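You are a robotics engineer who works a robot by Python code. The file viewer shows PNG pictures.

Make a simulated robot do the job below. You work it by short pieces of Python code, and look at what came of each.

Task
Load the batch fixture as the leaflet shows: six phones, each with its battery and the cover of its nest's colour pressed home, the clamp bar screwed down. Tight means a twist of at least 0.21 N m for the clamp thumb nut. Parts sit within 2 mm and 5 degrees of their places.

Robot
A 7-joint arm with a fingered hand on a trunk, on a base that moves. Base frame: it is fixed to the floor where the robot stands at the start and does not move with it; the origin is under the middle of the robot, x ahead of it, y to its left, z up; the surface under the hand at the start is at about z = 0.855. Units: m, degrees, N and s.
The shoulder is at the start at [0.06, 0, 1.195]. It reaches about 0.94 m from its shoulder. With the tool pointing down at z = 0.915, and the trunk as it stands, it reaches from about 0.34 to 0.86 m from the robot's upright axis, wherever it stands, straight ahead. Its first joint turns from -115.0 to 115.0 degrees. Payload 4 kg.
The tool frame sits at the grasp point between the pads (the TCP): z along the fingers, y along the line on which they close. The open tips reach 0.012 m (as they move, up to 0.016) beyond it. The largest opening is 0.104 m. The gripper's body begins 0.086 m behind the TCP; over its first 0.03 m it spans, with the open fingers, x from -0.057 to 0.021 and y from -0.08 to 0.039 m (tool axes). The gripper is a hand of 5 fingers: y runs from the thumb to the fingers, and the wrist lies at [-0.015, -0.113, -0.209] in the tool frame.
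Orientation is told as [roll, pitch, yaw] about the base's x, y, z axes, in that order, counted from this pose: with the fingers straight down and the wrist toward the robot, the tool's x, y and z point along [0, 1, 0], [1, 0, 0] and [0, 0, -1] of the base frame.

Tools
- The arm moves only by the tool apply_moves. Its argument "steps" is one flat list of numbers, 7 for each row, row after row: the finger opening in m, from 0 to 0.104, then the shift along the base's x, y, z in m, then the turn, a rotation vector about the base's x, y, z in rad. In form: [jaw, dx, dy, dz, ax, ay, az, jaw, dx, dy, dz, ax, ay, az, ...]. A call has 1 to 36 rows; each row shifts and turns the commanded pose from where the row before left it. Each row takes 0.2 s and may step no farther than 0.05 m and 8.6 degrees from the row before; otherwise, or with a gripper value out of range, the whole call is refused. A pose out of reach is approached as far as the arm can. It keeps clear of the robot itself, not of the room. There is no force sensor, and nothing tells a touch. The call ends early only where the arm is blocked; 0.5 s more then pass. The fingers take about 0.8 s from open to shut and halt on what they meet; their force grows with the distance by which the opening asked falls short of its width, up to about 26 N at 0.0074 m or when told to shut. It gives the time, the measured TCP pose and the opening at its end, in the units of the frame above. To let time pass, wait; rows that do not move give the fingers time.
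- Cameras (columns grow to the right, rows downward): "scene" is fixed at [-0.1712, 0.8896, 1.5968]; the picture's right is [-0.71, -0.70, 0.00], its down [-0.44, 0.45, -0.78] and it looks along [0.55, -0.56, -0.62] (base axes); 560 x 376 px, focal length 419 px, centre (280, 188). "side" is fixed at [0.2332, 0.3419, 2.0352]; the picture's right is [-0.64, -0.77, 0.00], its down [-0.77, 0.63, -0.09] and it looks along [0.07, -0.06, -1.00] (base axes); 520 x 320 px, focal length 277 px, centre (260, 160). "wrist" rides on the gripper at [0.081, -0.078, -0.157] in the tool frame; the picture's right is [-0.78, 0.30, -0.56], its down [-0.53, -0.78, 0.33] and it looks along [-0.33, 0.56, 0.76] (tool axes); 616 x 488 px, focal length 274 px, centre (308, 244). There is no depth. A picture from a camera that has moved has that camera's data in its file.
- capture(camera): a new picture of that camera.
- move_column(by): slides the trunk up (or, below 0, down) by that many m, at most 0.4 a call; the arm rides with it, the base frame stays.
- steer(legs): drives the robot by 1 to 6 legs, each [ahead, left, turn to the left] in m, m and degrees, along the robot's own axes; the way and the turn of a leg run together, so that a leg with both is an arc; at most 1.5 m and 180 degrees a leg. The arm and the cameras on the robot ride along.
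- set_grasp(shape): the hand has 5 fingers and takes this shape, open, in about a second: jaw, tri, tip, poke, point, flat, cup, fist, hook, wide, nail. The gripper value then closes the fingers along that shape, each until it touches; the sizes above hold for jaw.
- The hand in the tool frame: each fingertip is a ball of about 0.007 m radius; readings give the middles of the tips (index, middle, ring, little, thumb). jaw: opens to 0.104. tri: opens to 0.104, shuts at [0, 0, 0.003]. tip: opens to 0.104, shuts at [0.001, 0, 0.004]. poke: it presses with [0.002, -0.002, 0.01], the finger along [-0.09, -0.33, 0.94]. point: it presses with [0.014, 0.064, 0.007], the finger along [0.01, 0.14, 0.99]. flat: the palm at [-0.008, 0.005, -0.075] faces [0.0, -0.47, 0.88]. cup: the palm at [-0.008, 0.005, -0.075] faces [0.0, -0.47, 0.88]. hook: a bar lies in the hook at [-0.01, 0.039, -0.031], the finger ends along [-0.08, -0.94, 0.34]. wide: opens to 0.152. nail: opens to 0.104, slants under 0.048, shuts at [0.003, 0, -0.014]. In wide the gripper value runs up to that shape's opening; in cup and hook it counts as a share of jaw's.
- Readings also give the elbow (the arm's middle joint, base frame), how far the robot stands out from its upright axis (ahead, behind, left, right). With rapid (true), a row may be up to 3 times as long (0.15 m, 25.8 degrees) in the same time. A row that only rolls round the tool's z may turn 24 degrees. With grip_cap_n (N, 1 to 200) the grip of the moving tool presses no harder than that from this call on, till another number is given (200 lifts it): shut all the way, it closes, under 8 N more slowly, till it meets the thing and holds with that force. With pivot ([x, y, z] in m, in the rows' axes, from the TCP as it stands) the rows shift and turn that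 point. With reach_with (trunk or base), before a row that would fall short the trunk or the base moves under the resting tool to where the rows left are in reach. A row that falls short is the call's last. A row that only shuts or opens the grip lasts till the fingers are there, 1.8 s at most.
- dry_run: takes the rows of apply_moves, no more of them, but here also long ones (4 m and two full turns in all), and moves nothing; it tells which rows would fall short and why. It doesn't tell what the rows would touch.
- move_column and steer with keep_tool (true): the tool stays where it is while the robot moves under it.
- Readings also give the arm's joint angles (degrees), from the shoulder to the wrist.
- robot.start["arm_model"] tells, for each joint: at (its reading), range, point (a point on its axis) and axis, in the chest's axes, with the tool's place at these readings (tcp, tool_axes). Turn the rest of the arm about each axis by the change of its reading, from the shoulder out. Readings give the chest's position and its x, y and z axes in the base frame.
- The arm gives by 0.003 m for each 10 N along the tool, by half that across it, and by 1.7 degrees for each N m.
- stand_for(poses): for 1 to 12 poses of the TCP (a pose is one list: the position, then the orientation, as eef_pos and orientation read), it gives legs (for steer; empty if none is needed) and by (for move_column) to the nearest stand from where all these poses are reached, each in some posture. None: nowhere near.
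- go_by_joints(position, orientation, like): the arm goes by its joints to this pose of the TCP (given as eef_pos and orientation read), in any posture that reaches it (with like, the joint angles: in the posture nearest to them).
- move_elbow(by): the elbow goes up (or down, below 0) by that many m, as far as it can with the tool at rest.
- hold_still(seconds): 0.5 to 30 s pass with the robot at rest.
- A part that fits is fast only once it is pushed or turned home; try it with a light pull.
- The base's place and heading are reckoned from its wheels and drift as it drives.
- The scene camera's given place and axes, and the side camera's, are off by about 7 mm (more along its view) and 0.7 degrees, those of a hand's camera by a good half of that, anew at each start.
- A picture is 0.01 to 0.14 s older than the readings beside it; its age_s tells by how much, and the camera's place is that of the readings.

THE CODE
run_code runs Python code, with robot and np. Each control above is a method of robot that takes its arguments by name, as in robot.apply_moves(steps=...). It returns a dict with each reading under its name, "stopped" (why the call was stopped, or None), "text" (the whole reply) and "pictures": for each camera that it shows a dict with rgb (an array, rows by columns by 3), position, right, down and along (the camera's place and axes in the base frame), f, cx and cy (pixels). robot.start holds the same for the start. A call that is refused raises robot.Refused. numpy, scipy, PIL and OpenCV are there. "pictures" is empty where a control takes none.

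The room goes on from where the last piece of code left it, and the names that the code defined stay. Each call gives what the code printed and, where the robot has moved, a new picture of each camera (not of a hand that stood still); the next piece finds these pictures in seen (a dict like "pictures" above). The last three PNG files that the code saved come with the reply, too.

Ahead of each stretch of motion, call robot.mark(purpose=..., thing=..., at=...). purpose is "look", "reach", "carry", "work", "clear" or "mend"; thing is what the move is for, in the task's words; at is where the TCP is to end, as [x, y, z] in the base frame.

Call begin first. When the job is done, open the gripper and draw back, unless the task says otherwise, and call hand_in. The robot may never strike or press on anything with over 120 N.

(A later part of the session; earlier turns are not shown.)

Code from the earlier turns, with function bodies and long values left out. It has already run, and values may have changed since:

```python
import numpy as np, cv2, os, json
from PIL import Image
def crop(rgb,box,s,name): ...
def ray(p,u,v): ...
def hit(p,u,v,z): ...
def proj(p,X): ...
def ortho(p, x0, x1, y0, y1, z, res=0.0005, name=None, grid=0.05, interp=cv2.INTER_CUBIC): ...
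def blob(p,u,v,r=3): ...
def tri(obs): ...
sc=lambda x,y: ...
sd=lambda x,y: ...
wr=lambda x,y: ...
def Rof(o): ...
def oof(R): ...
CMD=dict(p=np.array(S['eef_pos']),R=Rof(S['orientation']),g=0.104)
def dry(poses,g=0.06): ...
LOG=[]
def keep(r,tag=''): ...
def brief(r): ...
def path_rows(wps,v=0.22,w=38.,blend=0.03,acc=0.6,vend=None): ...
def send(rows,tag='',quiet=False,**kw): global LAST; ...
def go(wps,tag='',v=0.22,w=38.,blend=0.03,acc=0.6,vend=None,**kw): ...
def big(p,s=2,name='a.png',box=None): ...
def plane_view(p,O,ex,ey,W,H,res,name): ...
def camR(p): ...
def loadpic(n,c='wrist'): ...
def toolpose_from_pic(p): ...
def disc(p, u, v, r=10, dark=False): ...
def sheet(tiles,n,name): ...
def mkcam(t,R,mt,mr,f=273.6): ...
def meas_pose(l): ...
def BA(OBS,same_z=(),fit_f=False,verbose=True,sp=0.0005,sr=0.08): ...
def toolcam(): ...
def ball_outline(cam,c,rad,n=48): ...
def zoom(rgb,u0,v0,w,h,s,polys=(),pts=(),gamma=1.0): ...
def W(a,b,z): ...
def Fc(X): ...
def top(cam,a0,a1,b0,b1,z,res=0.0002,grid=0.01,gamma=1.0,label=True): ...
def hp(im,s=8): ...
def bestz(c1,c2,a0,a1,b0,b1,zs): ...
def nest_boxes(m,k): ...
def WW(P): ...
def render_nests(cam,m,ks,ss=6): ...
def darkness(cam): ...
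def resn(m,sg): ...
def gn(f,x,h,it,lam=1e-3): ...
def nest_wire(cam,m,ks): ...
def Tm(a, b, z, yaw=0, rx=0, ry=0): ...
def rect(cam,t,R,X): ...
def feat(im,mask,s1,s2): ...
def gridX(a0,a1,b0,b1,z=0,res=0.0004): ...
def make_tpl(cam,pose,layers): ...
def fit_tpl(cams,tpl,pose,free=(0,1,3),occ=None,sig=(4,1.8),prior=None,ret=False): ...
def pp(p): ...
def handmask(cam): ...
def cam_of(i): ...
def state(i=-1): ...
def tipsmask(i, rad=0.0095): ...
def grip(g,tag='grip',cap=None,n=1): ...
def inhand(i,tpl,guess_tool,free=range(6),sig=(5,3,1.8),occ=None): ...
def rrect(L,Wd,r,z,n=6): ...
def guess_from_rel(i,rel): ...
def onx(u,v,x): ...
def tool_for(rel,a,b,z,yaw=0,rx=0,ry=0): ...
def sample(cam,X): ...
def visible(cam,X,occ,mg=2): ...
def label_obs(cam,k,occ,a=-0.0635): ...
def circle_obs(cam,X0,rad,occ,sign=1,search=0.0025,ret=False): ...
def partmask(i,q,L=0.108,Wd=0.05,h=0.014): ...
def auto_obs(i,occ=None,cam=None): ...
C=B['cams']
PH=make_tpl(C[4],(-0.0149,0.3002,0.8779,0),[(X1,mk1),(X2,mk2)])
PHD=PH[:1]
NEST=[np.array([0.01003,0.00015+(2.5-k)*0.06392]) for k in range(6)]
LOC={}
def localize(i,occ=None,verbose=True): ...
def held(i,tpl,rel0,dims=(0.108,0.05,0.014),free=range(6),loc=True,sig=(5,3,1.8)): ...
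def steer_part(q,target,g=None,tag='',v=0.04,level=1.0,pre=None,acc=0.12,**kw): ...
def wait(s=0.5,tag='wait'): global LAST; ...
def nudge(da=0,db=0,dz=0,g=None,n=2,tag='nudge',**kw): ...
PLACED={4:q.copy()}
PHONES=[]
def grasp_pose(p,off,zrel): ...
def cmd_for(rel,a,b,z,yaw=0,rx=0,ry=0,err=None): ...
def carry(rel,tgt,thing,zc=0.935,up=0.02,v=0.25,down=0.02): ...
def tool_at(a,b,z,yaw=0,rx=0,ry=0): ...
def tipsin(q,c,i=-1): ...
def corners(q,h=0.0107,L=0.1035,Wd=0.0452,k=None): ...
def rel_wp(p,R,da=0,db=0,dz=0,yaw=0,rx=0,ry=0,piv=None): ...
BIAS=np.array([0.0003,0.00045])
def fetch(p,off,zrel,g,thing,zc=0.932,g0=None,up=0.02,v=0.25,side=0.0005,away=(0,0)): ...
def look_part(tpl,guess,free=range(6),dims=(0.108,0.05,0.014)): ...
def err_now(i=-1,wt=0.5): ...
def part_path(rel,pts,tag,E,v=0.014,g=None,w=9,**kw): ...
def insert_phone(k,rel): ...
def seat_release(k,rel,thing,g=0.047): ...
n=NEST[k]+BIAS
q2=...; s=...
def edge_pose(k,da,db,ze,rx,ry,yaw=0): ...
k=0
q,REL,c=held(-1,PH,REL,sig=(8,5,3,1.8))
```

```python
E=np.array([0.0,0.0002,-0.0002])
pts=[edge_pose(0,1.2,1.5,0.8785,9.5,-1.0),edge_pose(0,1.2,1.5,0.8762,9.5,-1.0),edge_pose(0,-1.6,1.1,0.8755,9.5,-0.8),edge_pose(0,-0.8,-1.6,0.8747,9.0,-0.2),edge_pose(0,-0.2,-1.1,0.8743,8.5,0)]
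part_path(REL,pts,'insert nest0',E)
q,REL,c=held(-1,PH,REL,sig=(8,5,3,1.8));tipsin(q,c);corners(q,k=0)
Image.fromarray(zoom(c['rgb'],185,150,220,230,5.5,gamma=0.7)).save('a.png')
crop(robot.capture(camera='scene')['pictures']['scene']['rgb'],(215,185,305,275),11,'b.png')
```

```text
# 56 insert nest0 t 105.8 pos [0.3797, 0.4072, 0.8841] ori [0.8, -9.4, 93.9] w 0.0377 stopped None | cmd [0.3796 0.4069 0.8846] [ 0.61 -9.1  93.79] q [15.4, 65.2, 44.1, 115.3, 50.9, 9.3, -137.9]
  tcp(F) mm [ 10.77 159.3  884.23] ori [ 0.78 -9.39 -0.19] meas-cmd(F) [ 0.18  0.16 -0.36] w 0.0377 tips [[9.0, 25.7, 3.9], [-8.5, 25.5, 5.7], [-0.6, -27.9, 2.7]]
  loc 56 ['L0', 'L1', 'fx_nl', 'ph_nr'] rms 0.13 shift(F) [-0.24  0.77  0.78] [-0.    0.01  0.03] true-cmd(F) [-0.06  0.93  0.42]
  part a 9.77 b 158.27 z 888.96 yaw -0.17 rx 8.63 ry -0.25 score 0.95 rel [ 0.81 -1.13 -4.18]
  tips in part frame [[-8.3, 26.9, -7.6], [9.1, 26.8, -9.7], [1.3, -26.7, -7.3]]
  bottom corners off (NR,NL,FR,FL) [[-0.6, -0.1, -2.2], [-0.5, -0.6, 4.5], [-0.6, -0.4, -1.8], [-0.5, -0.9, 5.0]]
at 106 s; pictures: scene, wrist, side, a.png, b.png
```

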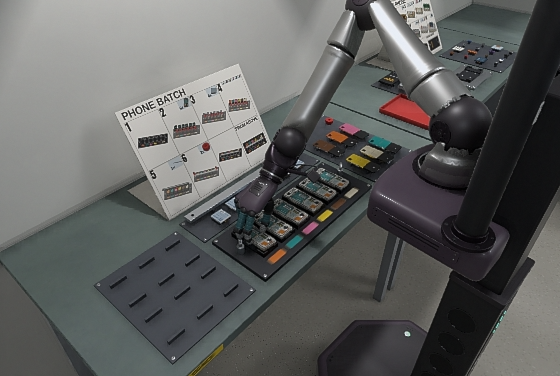

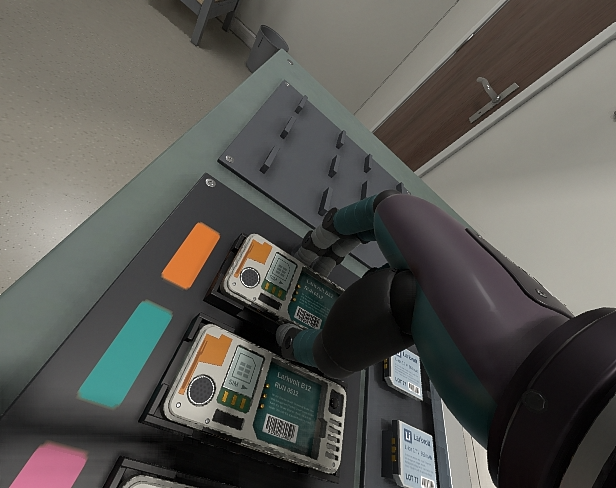

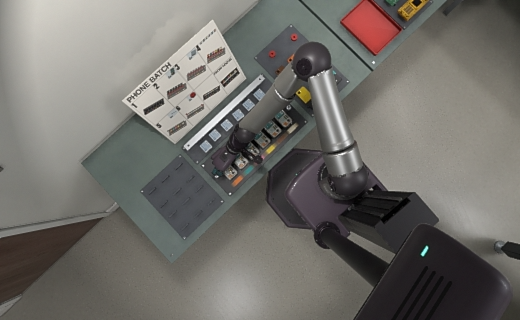

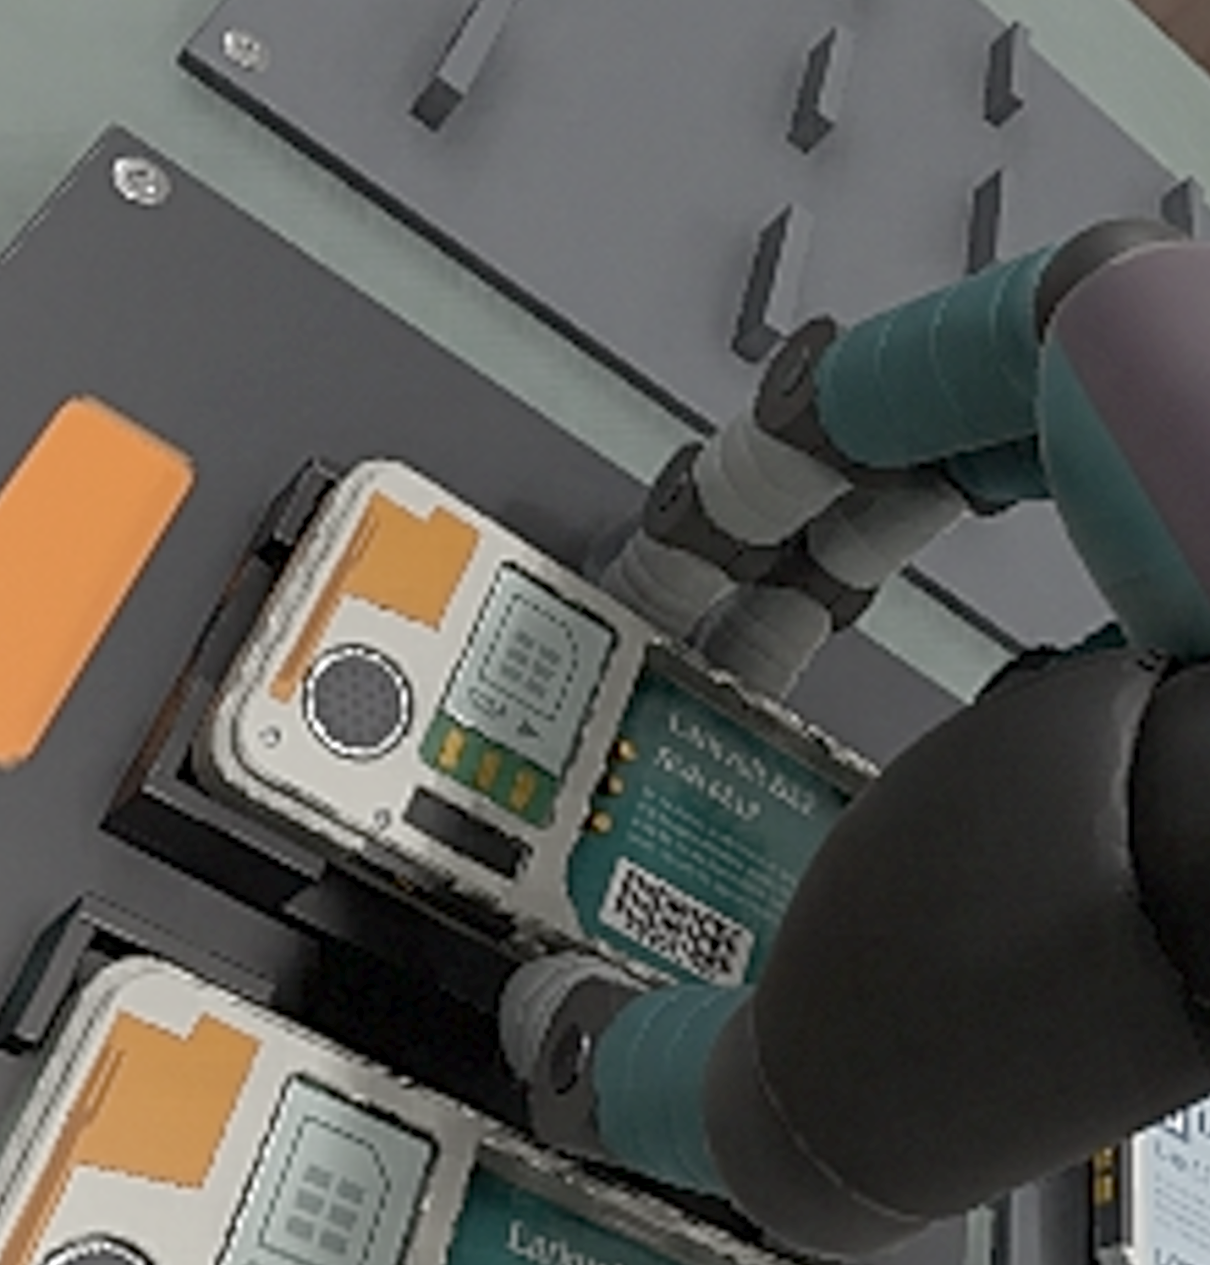

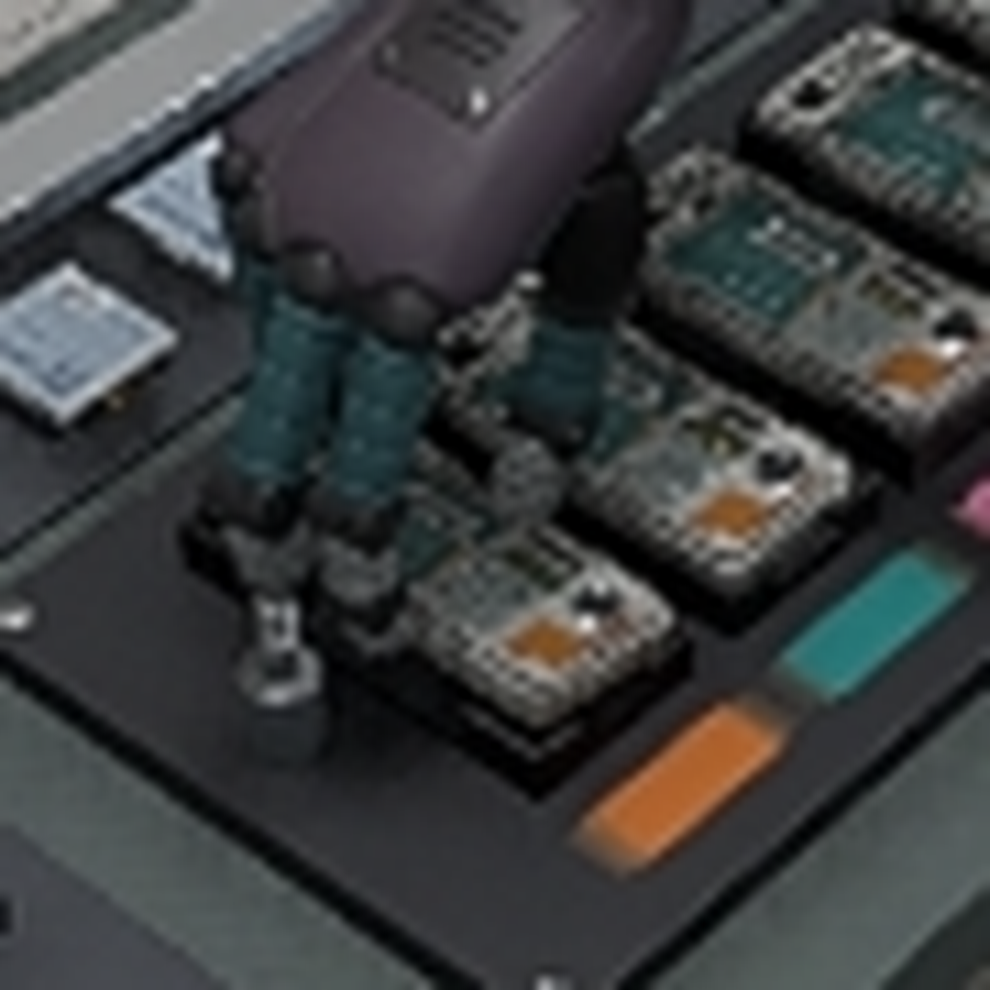

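```python
robot.mark(purpose='clear',thing='phone 4',at=list(CMD['p']+[0,0,0.03]))
r=nudge(0.4,0,-0.6,n=1,tag='centre')
r=grip(0.046,'release')
g=np.r_[NEST[0]+BIAS,0.8825,0,2,0]
c=localize(-1,partmask(-1,g));q,s=fit_tpl(c,PH,g,free=range(6),occ=tipsmask(-1),sig=(9,5,3,1.8));print(pp(q),s);corners(q,k=0);tipsin(q,c)
Image.fromarray(zoom(c['rgb'],185,150,220,230,5.5,gamma=0.7)).save('a.png')
```

```text
# 57 centre t 106.5 pos [0.3796, 0.407, 0.8838] ori [0.8, -9.2, 93.8] w 0.0376 stopped None | cmd [0.38  0.407 0.884] [ 0.61 -9.1  93.79] q [15.4, 65.3, 44.1, 115.3, 50.8, 9.2, -137.9]
# 58 release t 107.3 pos [0.378, 0.4067, 0.8852] ori [0.8, -9.3, 93.7] w 0.0449 stopped None | cmd [0.38  0.407 0.884] [ 0.61 -9.1  93.79] q [15.5, 65.3, 44.2, 115.3, 50.8, 9.2, -137.9]
  tcp(F) mm [  9.63 158.6  884.86] ori [ 0.79 -9.34 -0.39] meas-cmd(F) [-1.36 -0.54  0.87] w 0.0449 tips [[9.4, 29.8, 4.4], [-9.1, 29.2, 3.4], [1.2, -32.3, 2.9]]
  loc 58 ['L0', 'L1', 'fx_nl', 'ph_nr'] rms 0.15 shift(F) [1.03 0.49 0.04] [-0.   -0.    0.07] true-cmd(F) [-0.33 -0.06  0.91]
a 10.34 b 160.02 z 882.23 yaw 0.46 rx -0.16 ry 0.13 0.94907916
  bottom corners off (NR,NL,FR,FL) [[0.2, -0.8, -5.3], [-0.2, -0.8, -5.4], [0.2, 0.0, -5.5], [-0.2, 0.0, -5.6]]
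  tips in part frame [[-8.7, 29.3, 3.4], [9.8, 28.3, 4.0], [-1.4, -32.3, -5.5]]
at 107 s; pictures: scene, wrist, side, a.png
```

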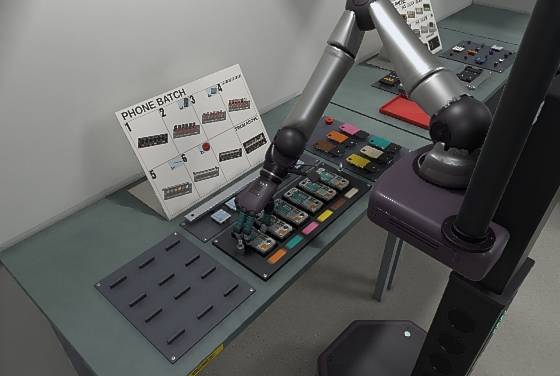

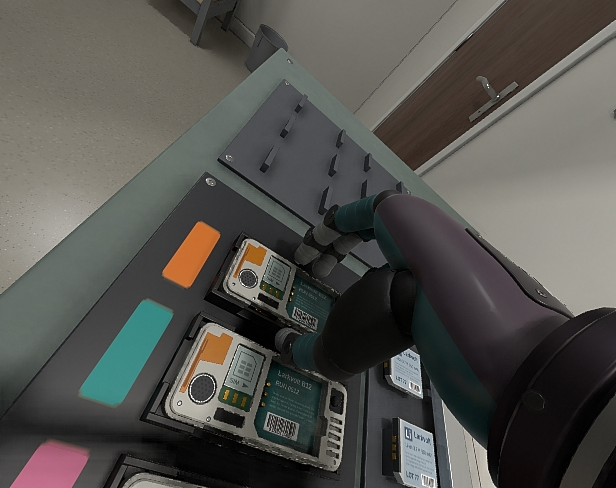

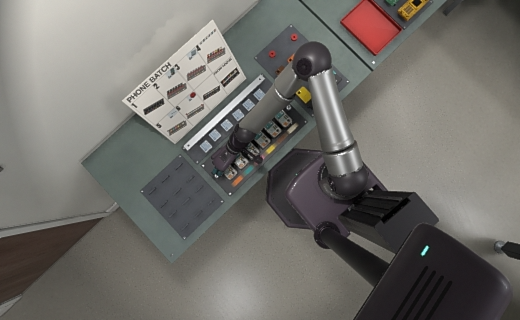

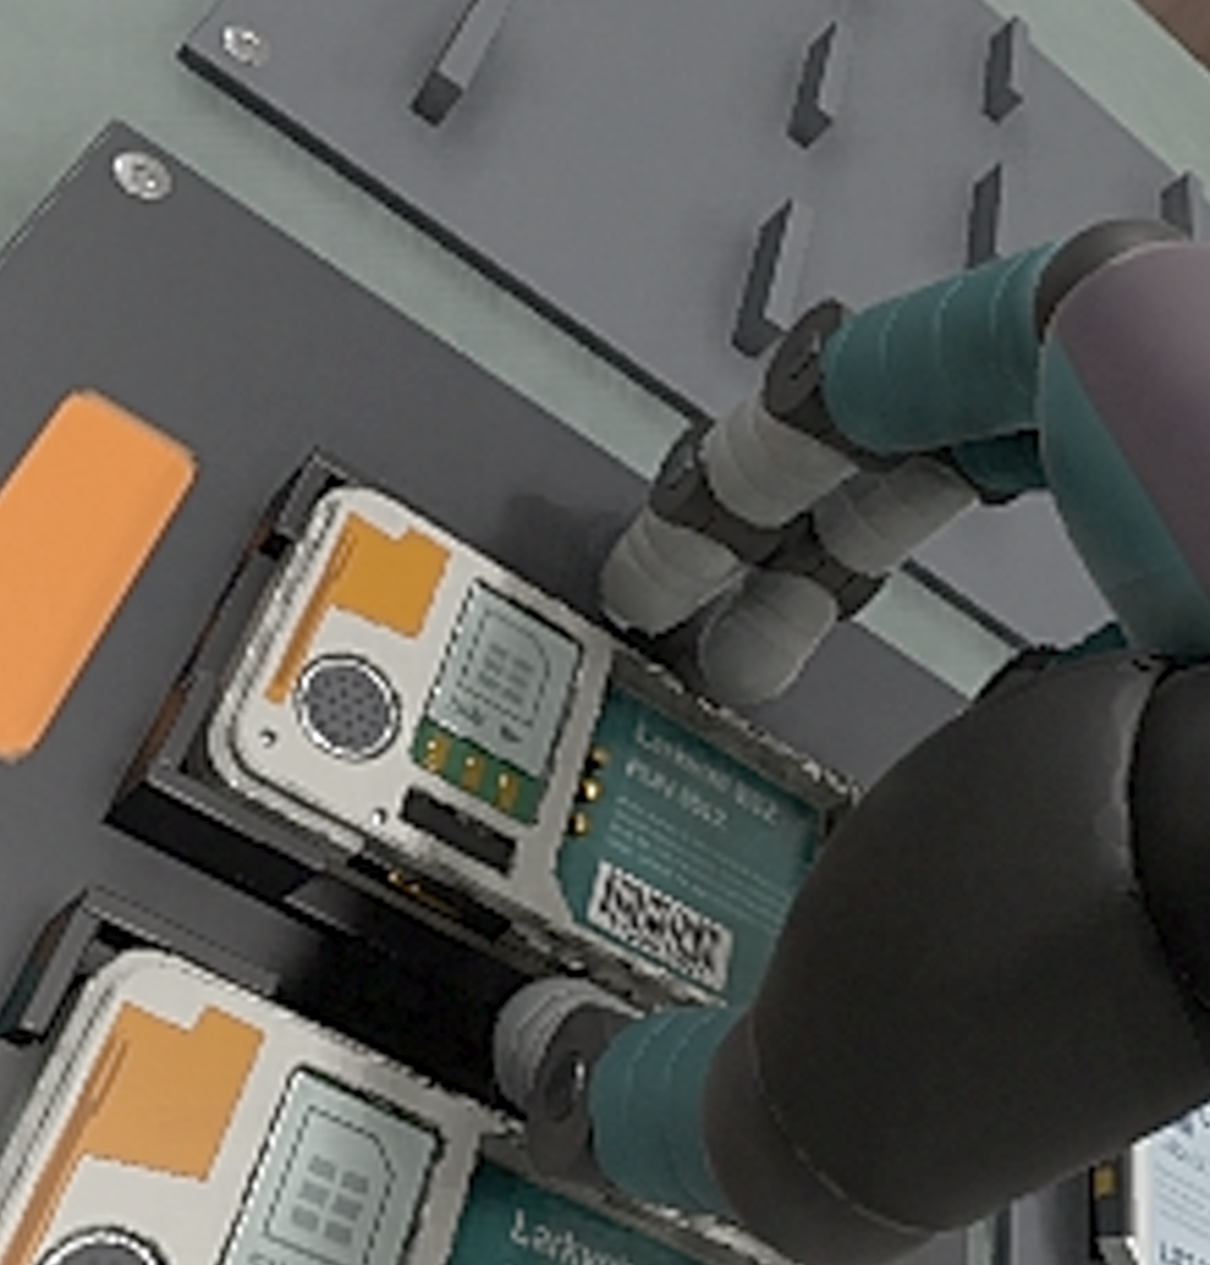

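```python
PLACED[0]=q.copy()
zs=np.arange(0.868,0.880,0.0001)
print('batt5',bestz(LOC[9],C[0],0.125,0.155,-0.175,-0.145,zs),'batt4',bestz(LOC[35],C[0],0.125,0.155,-0.11,-0.08,zs),bestz(LOC[35],C[1],0.125,0.155,-0.11,-0.08,zs),'batt3',bestz(LOC[42],C[1],0.122,0.152,-0.048,-0.02,zs),bestz(LOC[42],C[2],0.122,0.152,-0.048,-0.02,zs))
for i in (9,35,42,49,2,1):print(i,Fc((LOC[i] if i in LOC else C[i])['position']))
Image.fromarray(np.hstack([top(LOC[42],0.10,0.17,-0.063,-0.005,0.8735,0.0001,0.005,0.8),top(C[2],0.10,0.17,-0.063,-0.005,0.8735,0.0001,0.005,0.8),top(LOC[49],0.10,0.17,0.003,0.061,0.8735,0.0001,0.005,0.8)])).save('a.png')
Image.fromarray(np.hstack([zoom(LOC[9]['rgb'],355,405,75,83,11,gamma=0.7),zoom(LOC[52]['rgb'],255,345,100,110,8.3,gamma=0.7)[:913]])).save('b.png')
Image.fromarray(np.hstack([top(LOC[52],-0.005,0.065,0.003,0.061,0.8822,0.0001,0.005,0.8),top(LOC[58],-0.005,0.065,0.067,0.125,0.8822,0.0001,0.005,0.8),top(LOC[32],-0.005,0.065,-0.189,-0.131,0.8822,0.0001,0.005,0.8)])).save('c.png')
```

```text
batt5 (np.float64(0.8723), 0.65) batt4 (np.float64(0.873), 0.76) (np.float64(0.8732), 0.79) batt3 (np.float64(0.8735), 0.74) (np.float64(0.8734), 0.6)
9 [-0.068  -0.173   1.0521]
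35 [-0.0692 -0.1149  1.0415]
42 [-0.0728 -0.0477  1.0422]
49 [-0.069   0.0122  1.0428]
2 [-0.0107  0.0157  1.131 ]
1 [ 0.0329 -0.0287  1.1662]
at 107 s; pictures: a.png, b.png, c.png
```

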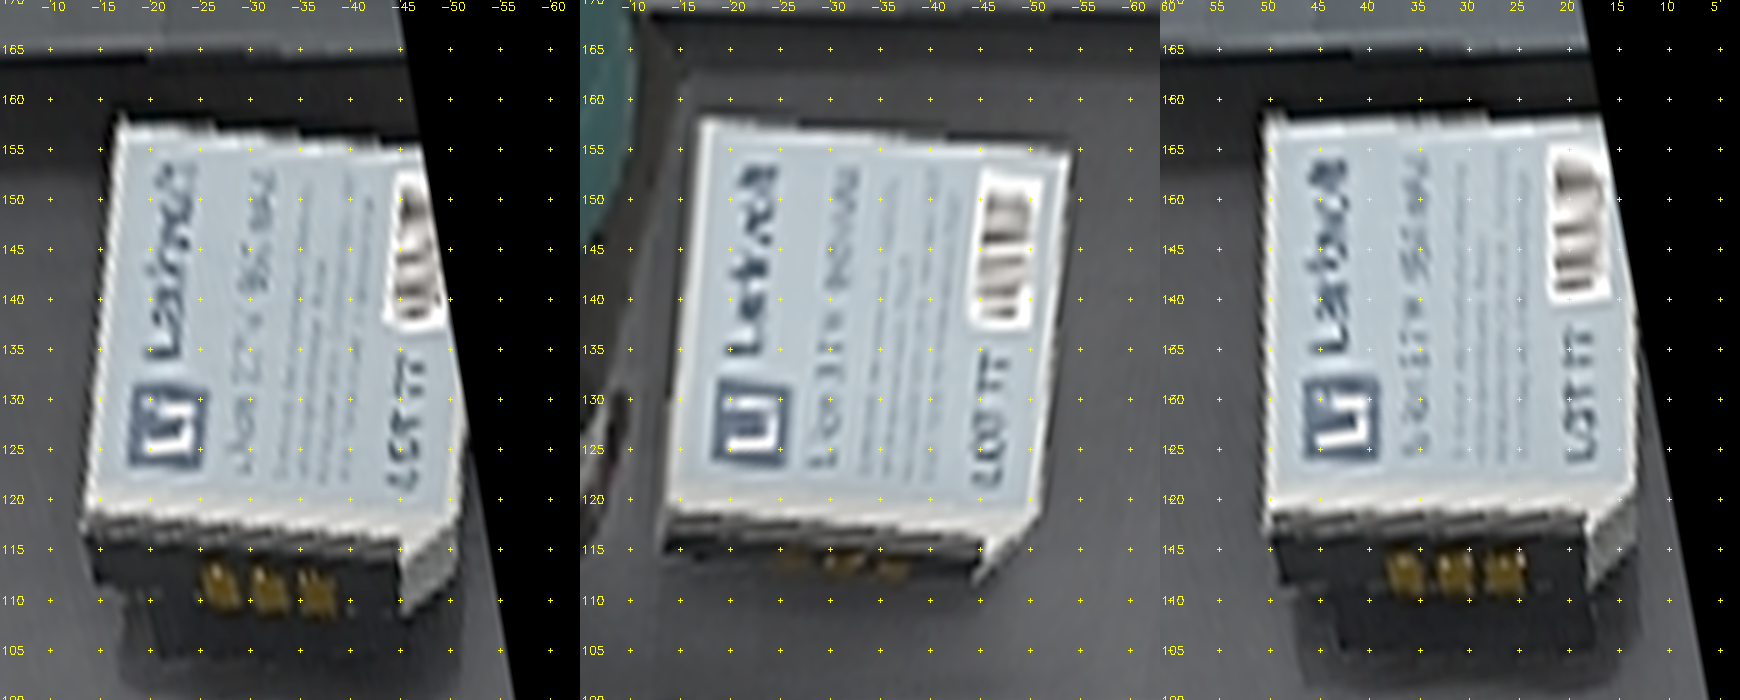

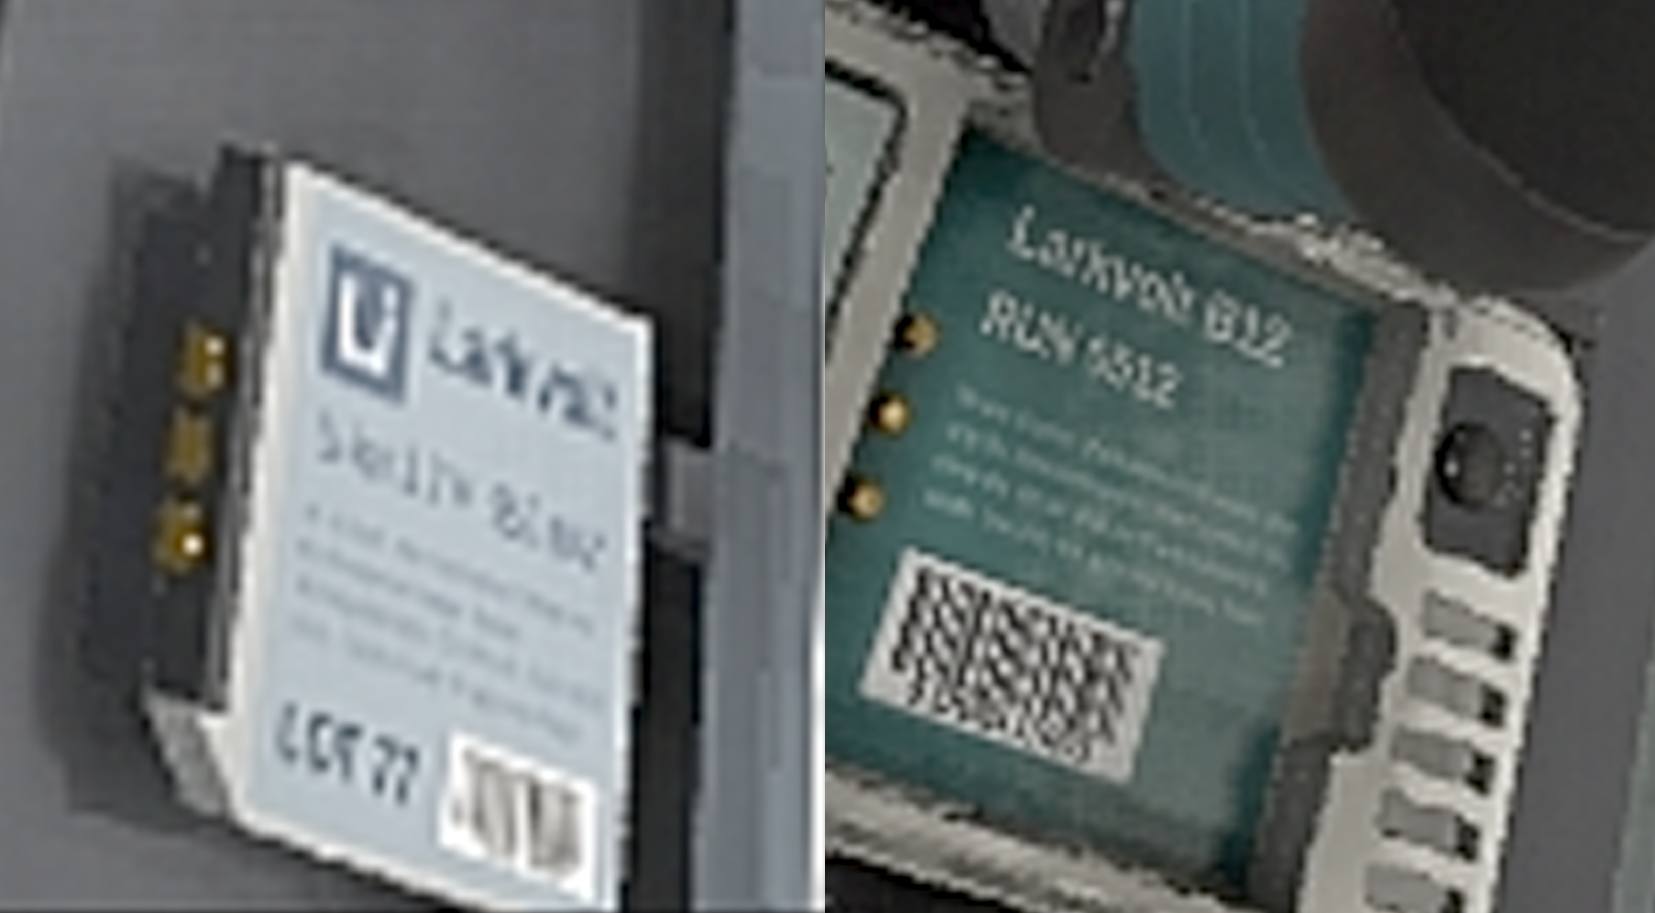

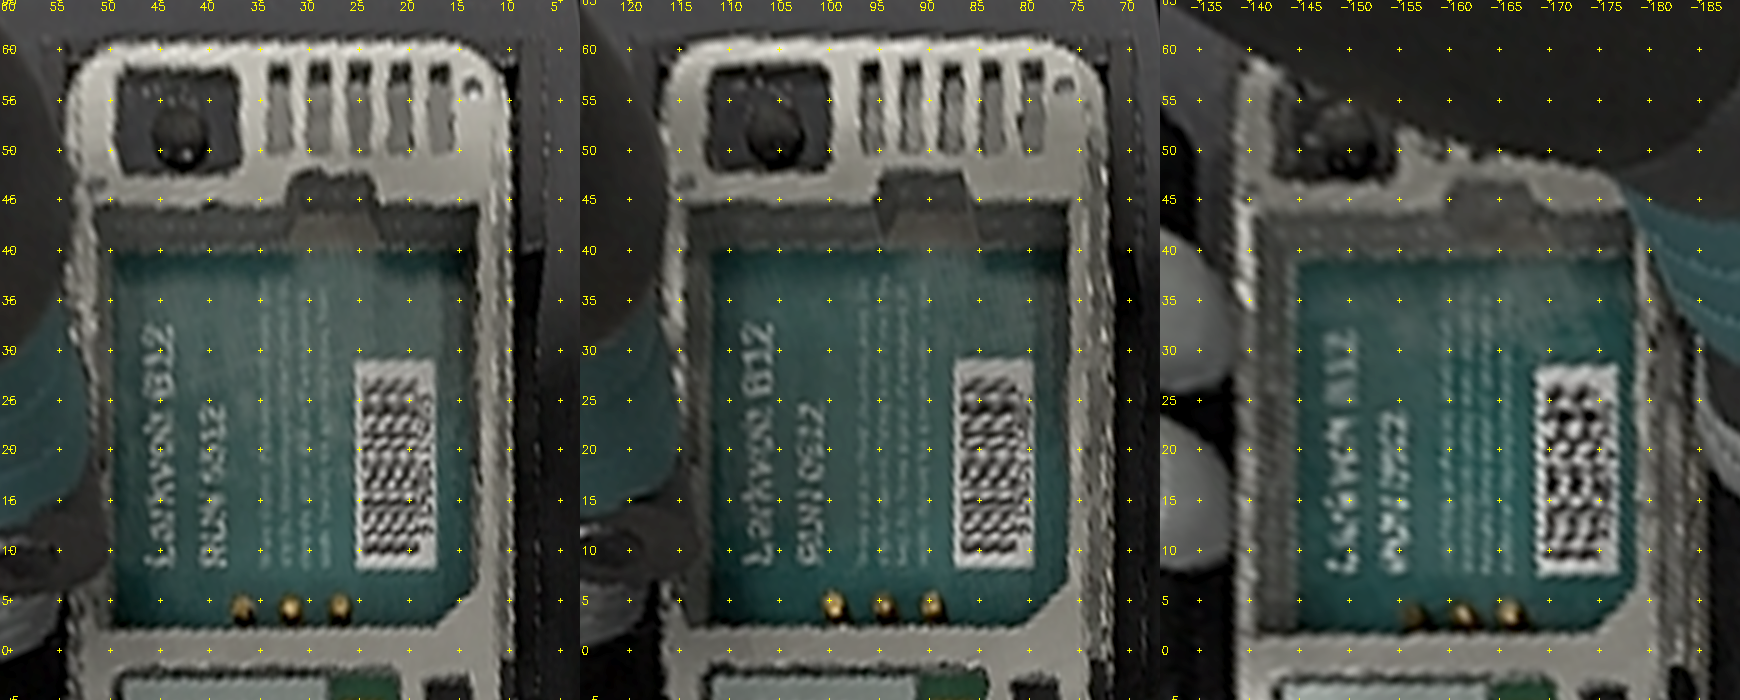

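```python
XB=gridX(-0.0185,0.0212,-0.0192,0.0192,0,0.0003);mkB=~((XB[...,0]<-0.0145)&(XB[...,1]<-0.013))
ZB=0.8733
BT=make_tpl(C[2],(0.1360,-0.0338,ZB,-4.8),[(XB,mkB)])
BATS=[]
for g,cs in [((0.132,0.158,0),[1,2]),((0.140,0.0985,0),[1,2]),((0.138,0.032,0),[1,49]),((0.136,-0.034,-4.8),[1,2]),((0.138,-0.096,0),[0,35]),((0.138,-0.160,0),[0,9])]:
    cams=[LOC.get(i) or C[i] for i in cs]
    p,s=fit_tpl(cams,BT,(g[0],g[1],ZB,g[2]),occ=[tipsmask(i) for i in cs],sig=(9,5,2.5));BATS.append(p);print(pp(p),s)
BDIM=(0.043,0.039,0.007)
Rr=CMD['R'];print(oof(Rr))
```

```text
a 131.94 b 157.62 z 873.30 yaw 0.64 rx 0.00 ry 0.00 0.89034116
a 140.51 b 98.00 z 873.30 yaw 0.60 rx 0.00 ry 0.00 0.88531435
a 137.45 b 32.03 z 873.30 yaw 0.57 rx 0.00 ry 0.00 0.8807281
a 136.00 b -33.80 z 873.30 yaw -4.80 rx 0.00 ry 0.00 0.8820439
a 137.15 b -95.97 z 873.30 yaw 0.49 rx 0.00 ry 0.00 0.88428116
a 137.17 b -159.87 z 873.30 yaw 0.47 rx 0.00 ry 0.00 0.814168
[ 0.6081 -9.0983 93.7926]
at 107 s; pictures: none, as the robot has not moved
```

```python
BT=make_tpl(C[2],(0.1360,-0.0338,ZB,-5.35),[(XB,mkB)])
for p in BATS:p[3]-=0.55
ERR=np.array([-0.0004,0.0003,-0.0004])
r=fetch(BATS[0],0.0075,0.0007,0.043,'battery 1',zc=0.922,side=0.0003)
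q,REL,c=look_part(BT,BATS[0],free=(0,1,2,3),dims=BDIM)
Image.fromarray(zoom(c['rgb'],215,215,150,150,8,gamma=0.8)).save('a.png')
Image.fromarray(top(c,0.10,0.165,0.125,0.19,q[2],0.00008,0.005,0.8)).save('b.png')
```

```text
# 59 at battery 1 t 109.4 pos [0.5092, 0.4127, 0.876] ori [0.2, 0.0, 94.1] w 0.0428 stopped None | cmd [0.5087 0.4146 0.8744] [ 0.    0.   94.16] q [-7.5, 59.9, 19.6, 89.5, 40.8, 30.1, -113.1]
  tcp(F) mm [140.5  155.91 875.18] ori [0.18 0.12 0.04] meas-cmd(F) [ 0.65 -1.73  0.78] w 0.0428 tips [[8.1, 27.8, 3.5], [-9.5, 27.4, 4.2], [0.7, -28.9, 3.0]]
  loc 59 ['bt_nl', 'fx_fl', 'fx_nl'] rms 0.25 shift(F) [-0.26  0.6   0.54] [ 0.01 -0.02  0.02] true-cmd(F) [ 0.39 -1.13  1.32]
  part a 131.61 b 156.99 z 873.74 yaw -0.09 rx 0.00 ry 0.00 score 0.84 rel [8.62 0.49 2.  ]
  tips in part frame [[0.4, 27.3, -1.5], [18.0, 26.9, -2.3], [8.0, -29.4, -1.0]]
at 109 s; pictures: scene, wrist, side, a.png, b.png
```

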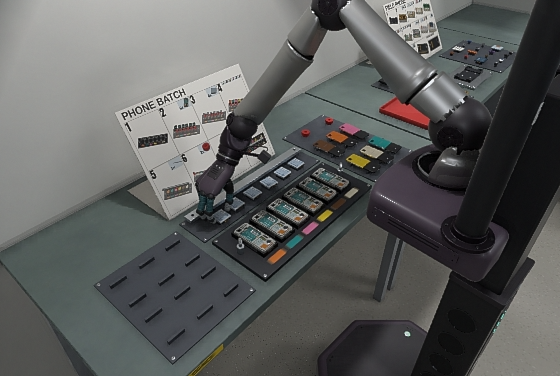

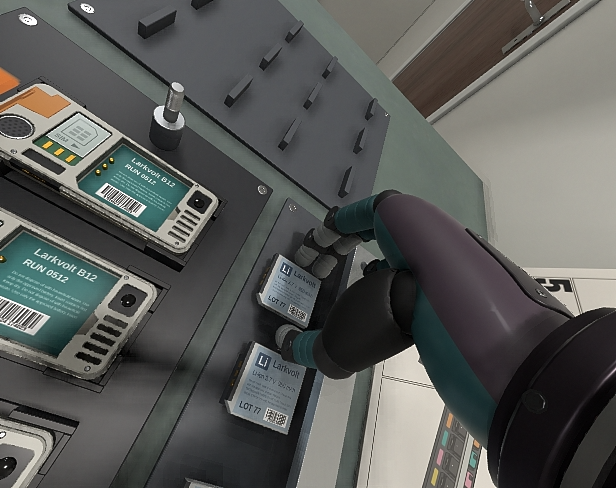

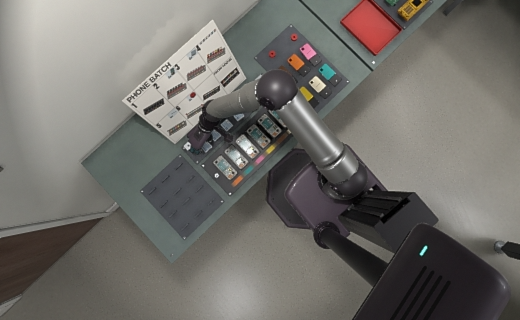

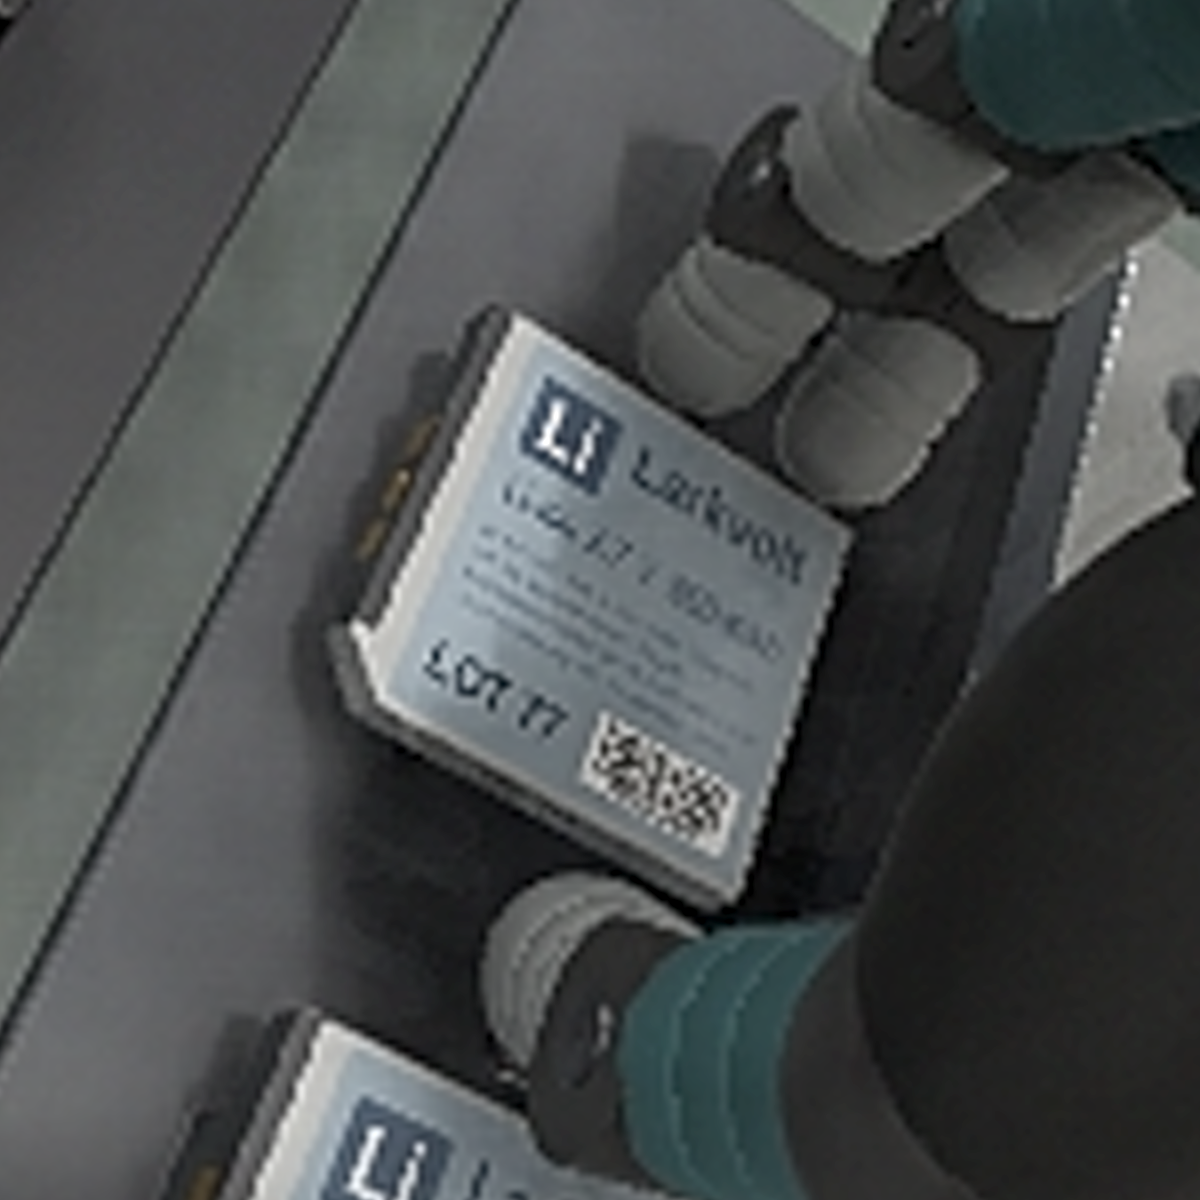

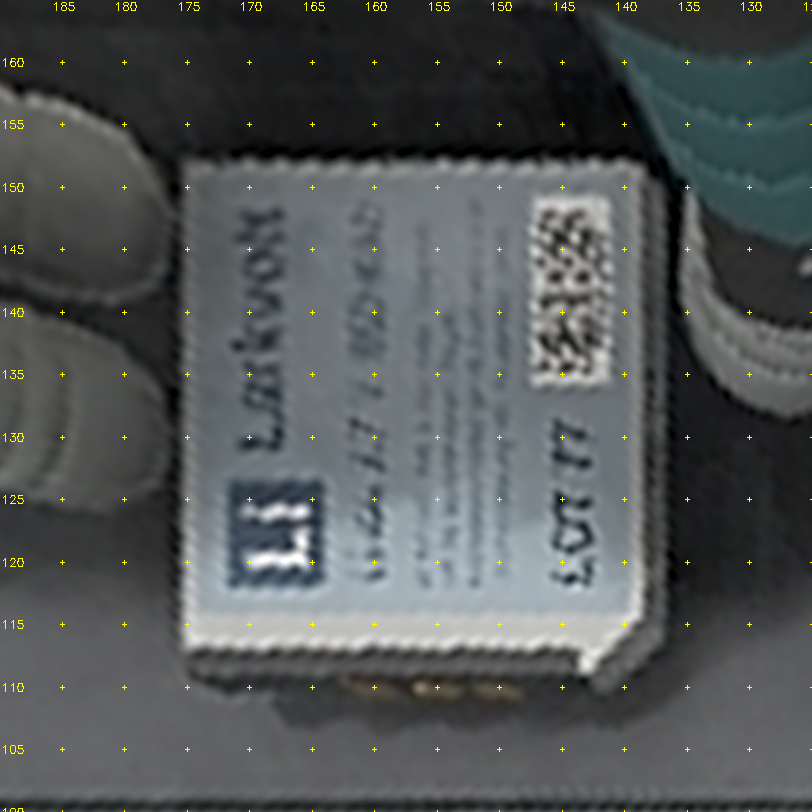

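```python
XB=gridX(-0.0198,0.0200,-0.0180,0.0180,0,0.0003);mkB=~((XB[...,0]+XB[...,1]<-0.0335))
BT=make_tpl(c,(0.13155,0.15695,0.87374,0.0),[(XB,mkB)])
r=nudge(-0.8,0.6,-1.4,n=1,tag='adjust')
q,REL,c=look_part(BT,BATS[0],free=(0,1,2,3),dims=BDIM)
assert -0.0006<REL[0][2]<0.0014
r=grip(0.0,cap=10);q,REL,c=held(-1,BT,REL,dims=BDIM);tipsin(q,c)
Image.fromarray(zoom(c['rgb'],215,215,150,150,8,gamma=0.8)).save('a.png')
```

```text
# 60 adjust t 110.0 pos [0.5074, 0.4141, 0.8747] ori [0.2, 0.1, 94.2] w 0.0428 stopped None | cmd [0.5078 0.4151 0.873 ] [ 0.    0.   94.16] q [-7.4, 60.1, 19.8, 89.6, 40.9, 29.7, -113.4]
  loc 60 ['bt_nl', 'fx_fl', 'fx_nl'] rms 0.22 shift(F) [ 0.99 -0.16 -0.09] [ 0.   -0.02 -0.  ] true-cmd(F) [ 0.27 -1.38  0.84]
  part a 131.78 b 157.19 z 873.22 yaw -0.03 rx 0.00 ry 0.00 score 0.96 rel [7.53 0.36 0.64]
  tips in part frame [[-0.6, 27.4, -2.9], [17.0, 27.1, -3.7], [6.9, -29.2, -2.3]]
# 61 grip t 111.4 pos [0.5073, 0.4142, 0.8744] ori [0.2, 0.1, 94.2] w 0.033 stopped None | cmd [0.5078 0.4151 0.873 ] [ 0.    0.   94.16] q [-7.4, 60.2, 19.8, 89.7, 40.9, 29.7, -113.4]
  tcp(F) mm [138.29 157.12 873.69] ori [0.21 0.09 0.09] meas-cmd(F) [-0.75 -1.12  0.69] w 0.033 tips [[9.1, 22.5, 4.0], [-8.5, 22.4, 4.4], [-0.4, -24.3, 2.4]]
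  loc 61 ['bt_nl', 'fx_fl', 'fx_nl'] rms 0.18 shift(F) [ 1.   -0.12 -0.05] [ 0.01 -0.04  0.03] true-cmd(F) [ 0.24 -1.24  0.64]
  part a 131.56 b 156.12 z 873.49 yaw -0.61 rx 0.24 ry -0.29 score 0.98 rel [ 7.73 -0.86  0.18]
  tips in part frame [[-1.7, 23.3, -3.9], [15.9, 23.4, -4.5], [8.4, -23.3, -2.2]]
at 111 s; pictures: scene, wrist, side, a.png
```

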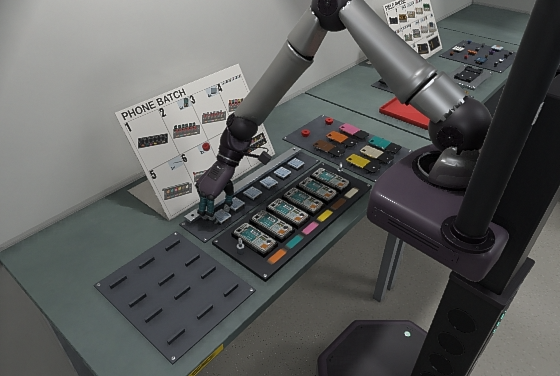

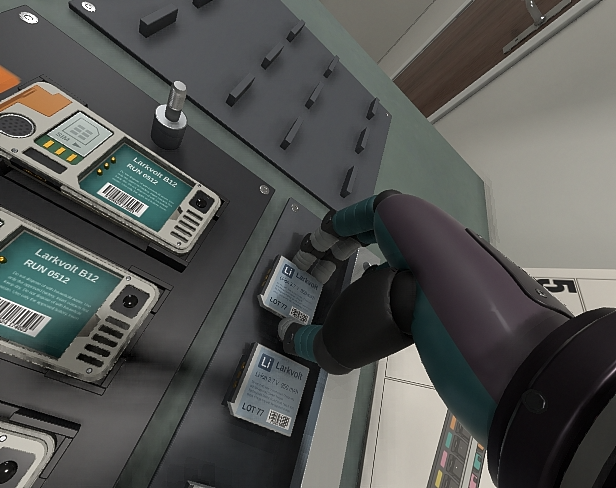

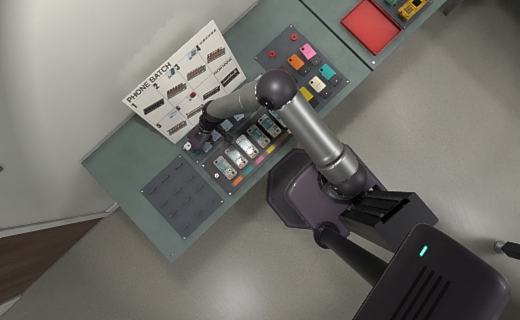

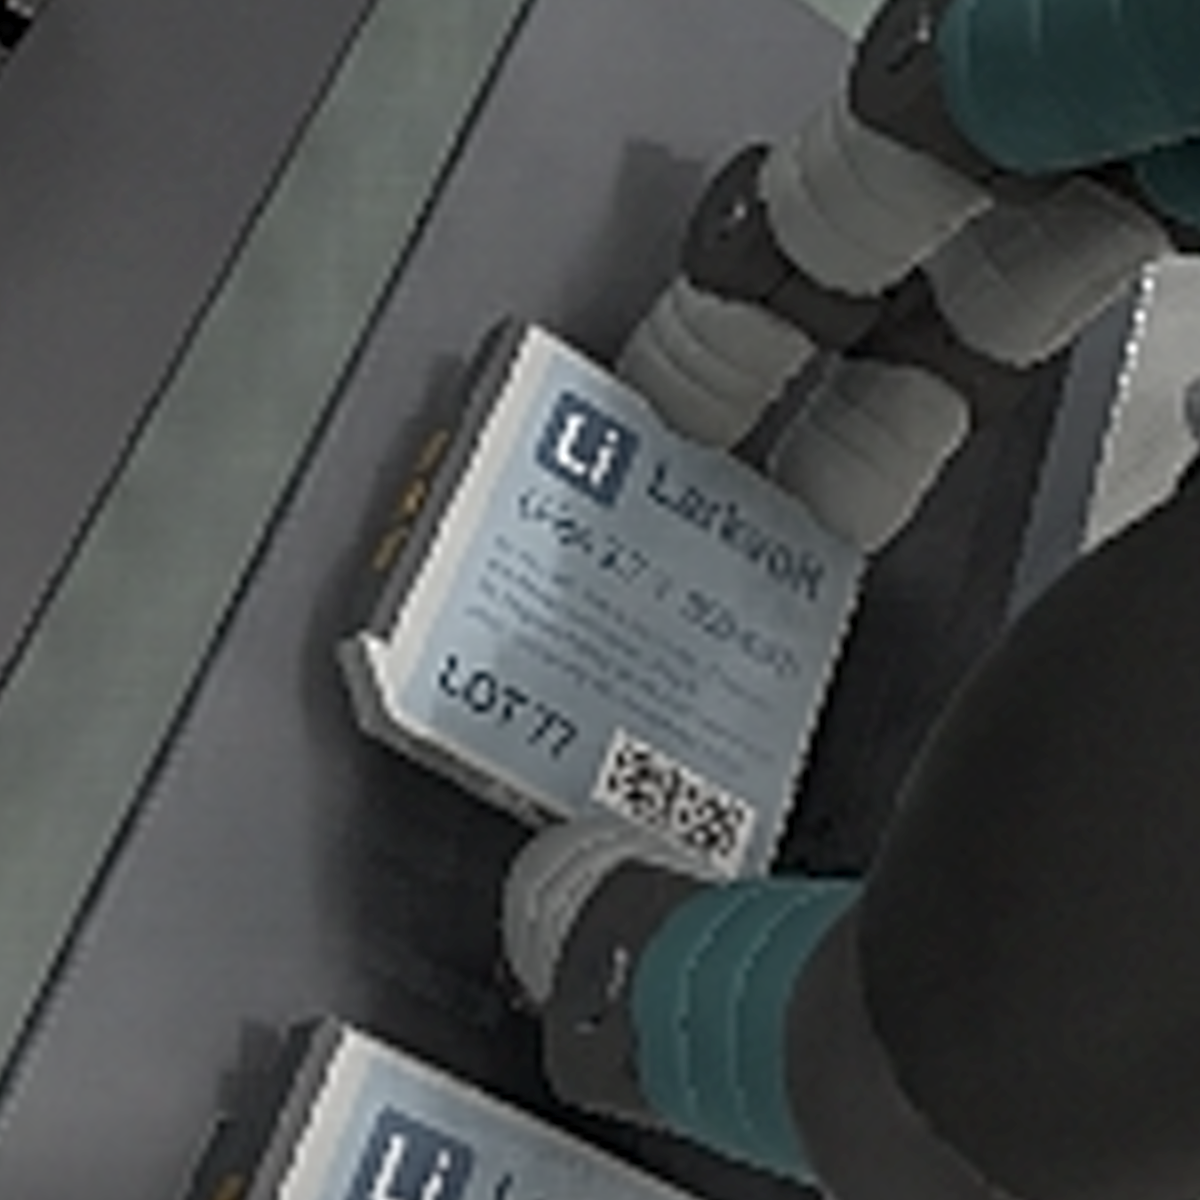

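```python
ZDECK=0.8822
def bay(qp): 
    t,R=Tm(*qp[:4]);x=Fc(t+R@[0.01255,0,0]);return np.array([x[0],x[1],qp[2],qp[3]])
def see_pair(k,rel,tpl,dims,i=-1,free=range(6),sig=(6,3,1.8)):
    g=guess_from_rel(i,rel);c=localize(i,partmask(i,g,*dims));q,s=fit_tpl(c,tpl,g,free=free,occ=tipsmask(i),sig=sig);t,R=Tm(*q);rel=(c['R'].T@(t-c['t']),c['R'].T@R)
    p0=PLACED[k].copy();p0[2]=ZDECK;p0[4:]=0
    qp,sp=fit_tpl(c,PHD,p0,free=(0,1,2,3),occ=tipsmask(i)|partmask(i,q,dims[0]+0.003,dims[1]+0.003,dims[2]))
    print('  part',pp(q),'%.2f'%s,'rel',(rel[0]*1e3).round(2));print('  phone',pp(qp),'%.2f'%sp);return q,rel,c,qp
k=0;b=bay(PLACED[k])
r=carry(REL,(b[0],b[1],0.8965,b[3],0,0),'battery 1',zc=0.912,up=0.015,down=0.008,v=0.15)
q,REL,c,qp=see_pair(k,REL,BT,BDIM);print('off bay',((q[:3]-bay(qp)[:3])*1e3).round(2),q[3]-qp[3]);tipsin(qp,c)
Image.fromarray(zoom(c['rgb'],165,185,200,200,6,gamma=0.8)).save('a.png')
```

```text
# 62 over battery 1 t 113.7 pos [0.3984, 0.4104, 0.897] ori [0.6, 0.1, 95.3] w 0.033 stopped None | cmd [0.3999 0.4101 0.897 ] [ 0.46  0.32 95.25] q [-1.2, 52.8, 31.0, 110.9, 46.2, 16.3, -120.1]
  tcp(F) mm [ 30.4  161.26 896.46] ori [0.59 0.11 1.2 ] meas-cmd(F) [-0.61  0.42 -0.54] w 0.033 tips [[9.1, 22.5, 4.0], [-8.5, 22.4, 4.4], [-0.4, -24.3, 2.4]]
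  loc 62 ['L0', 'L1', 'fx_nl', 'ph_nr'] rms 0.13 shift(F) [0.16 0.41 0.79] [0.01 0.01 0.02] true-cmd(F) [-0.44  0.83  0.25]
  part a 22.99 b 160.96 z 896.61 yaw 0.48 rx 0.01 ry -0.86 0.93 rel [ 7.57 -0.55  0.73]
  phone a 10.32 b 160.16 z 881.65 yaw 0.43 rx 0.00 ry 0.00 0.97
off bay [ 0.12  0.71 14.96] 0.05102687628091879
  tips in part frame [[10.8, 23.7, 11.7], [28.4, 23.9, 11.1], [21.0, -22.9, 13.2]]
at 114 s; pictures: scene, wrist, side, a.png
```

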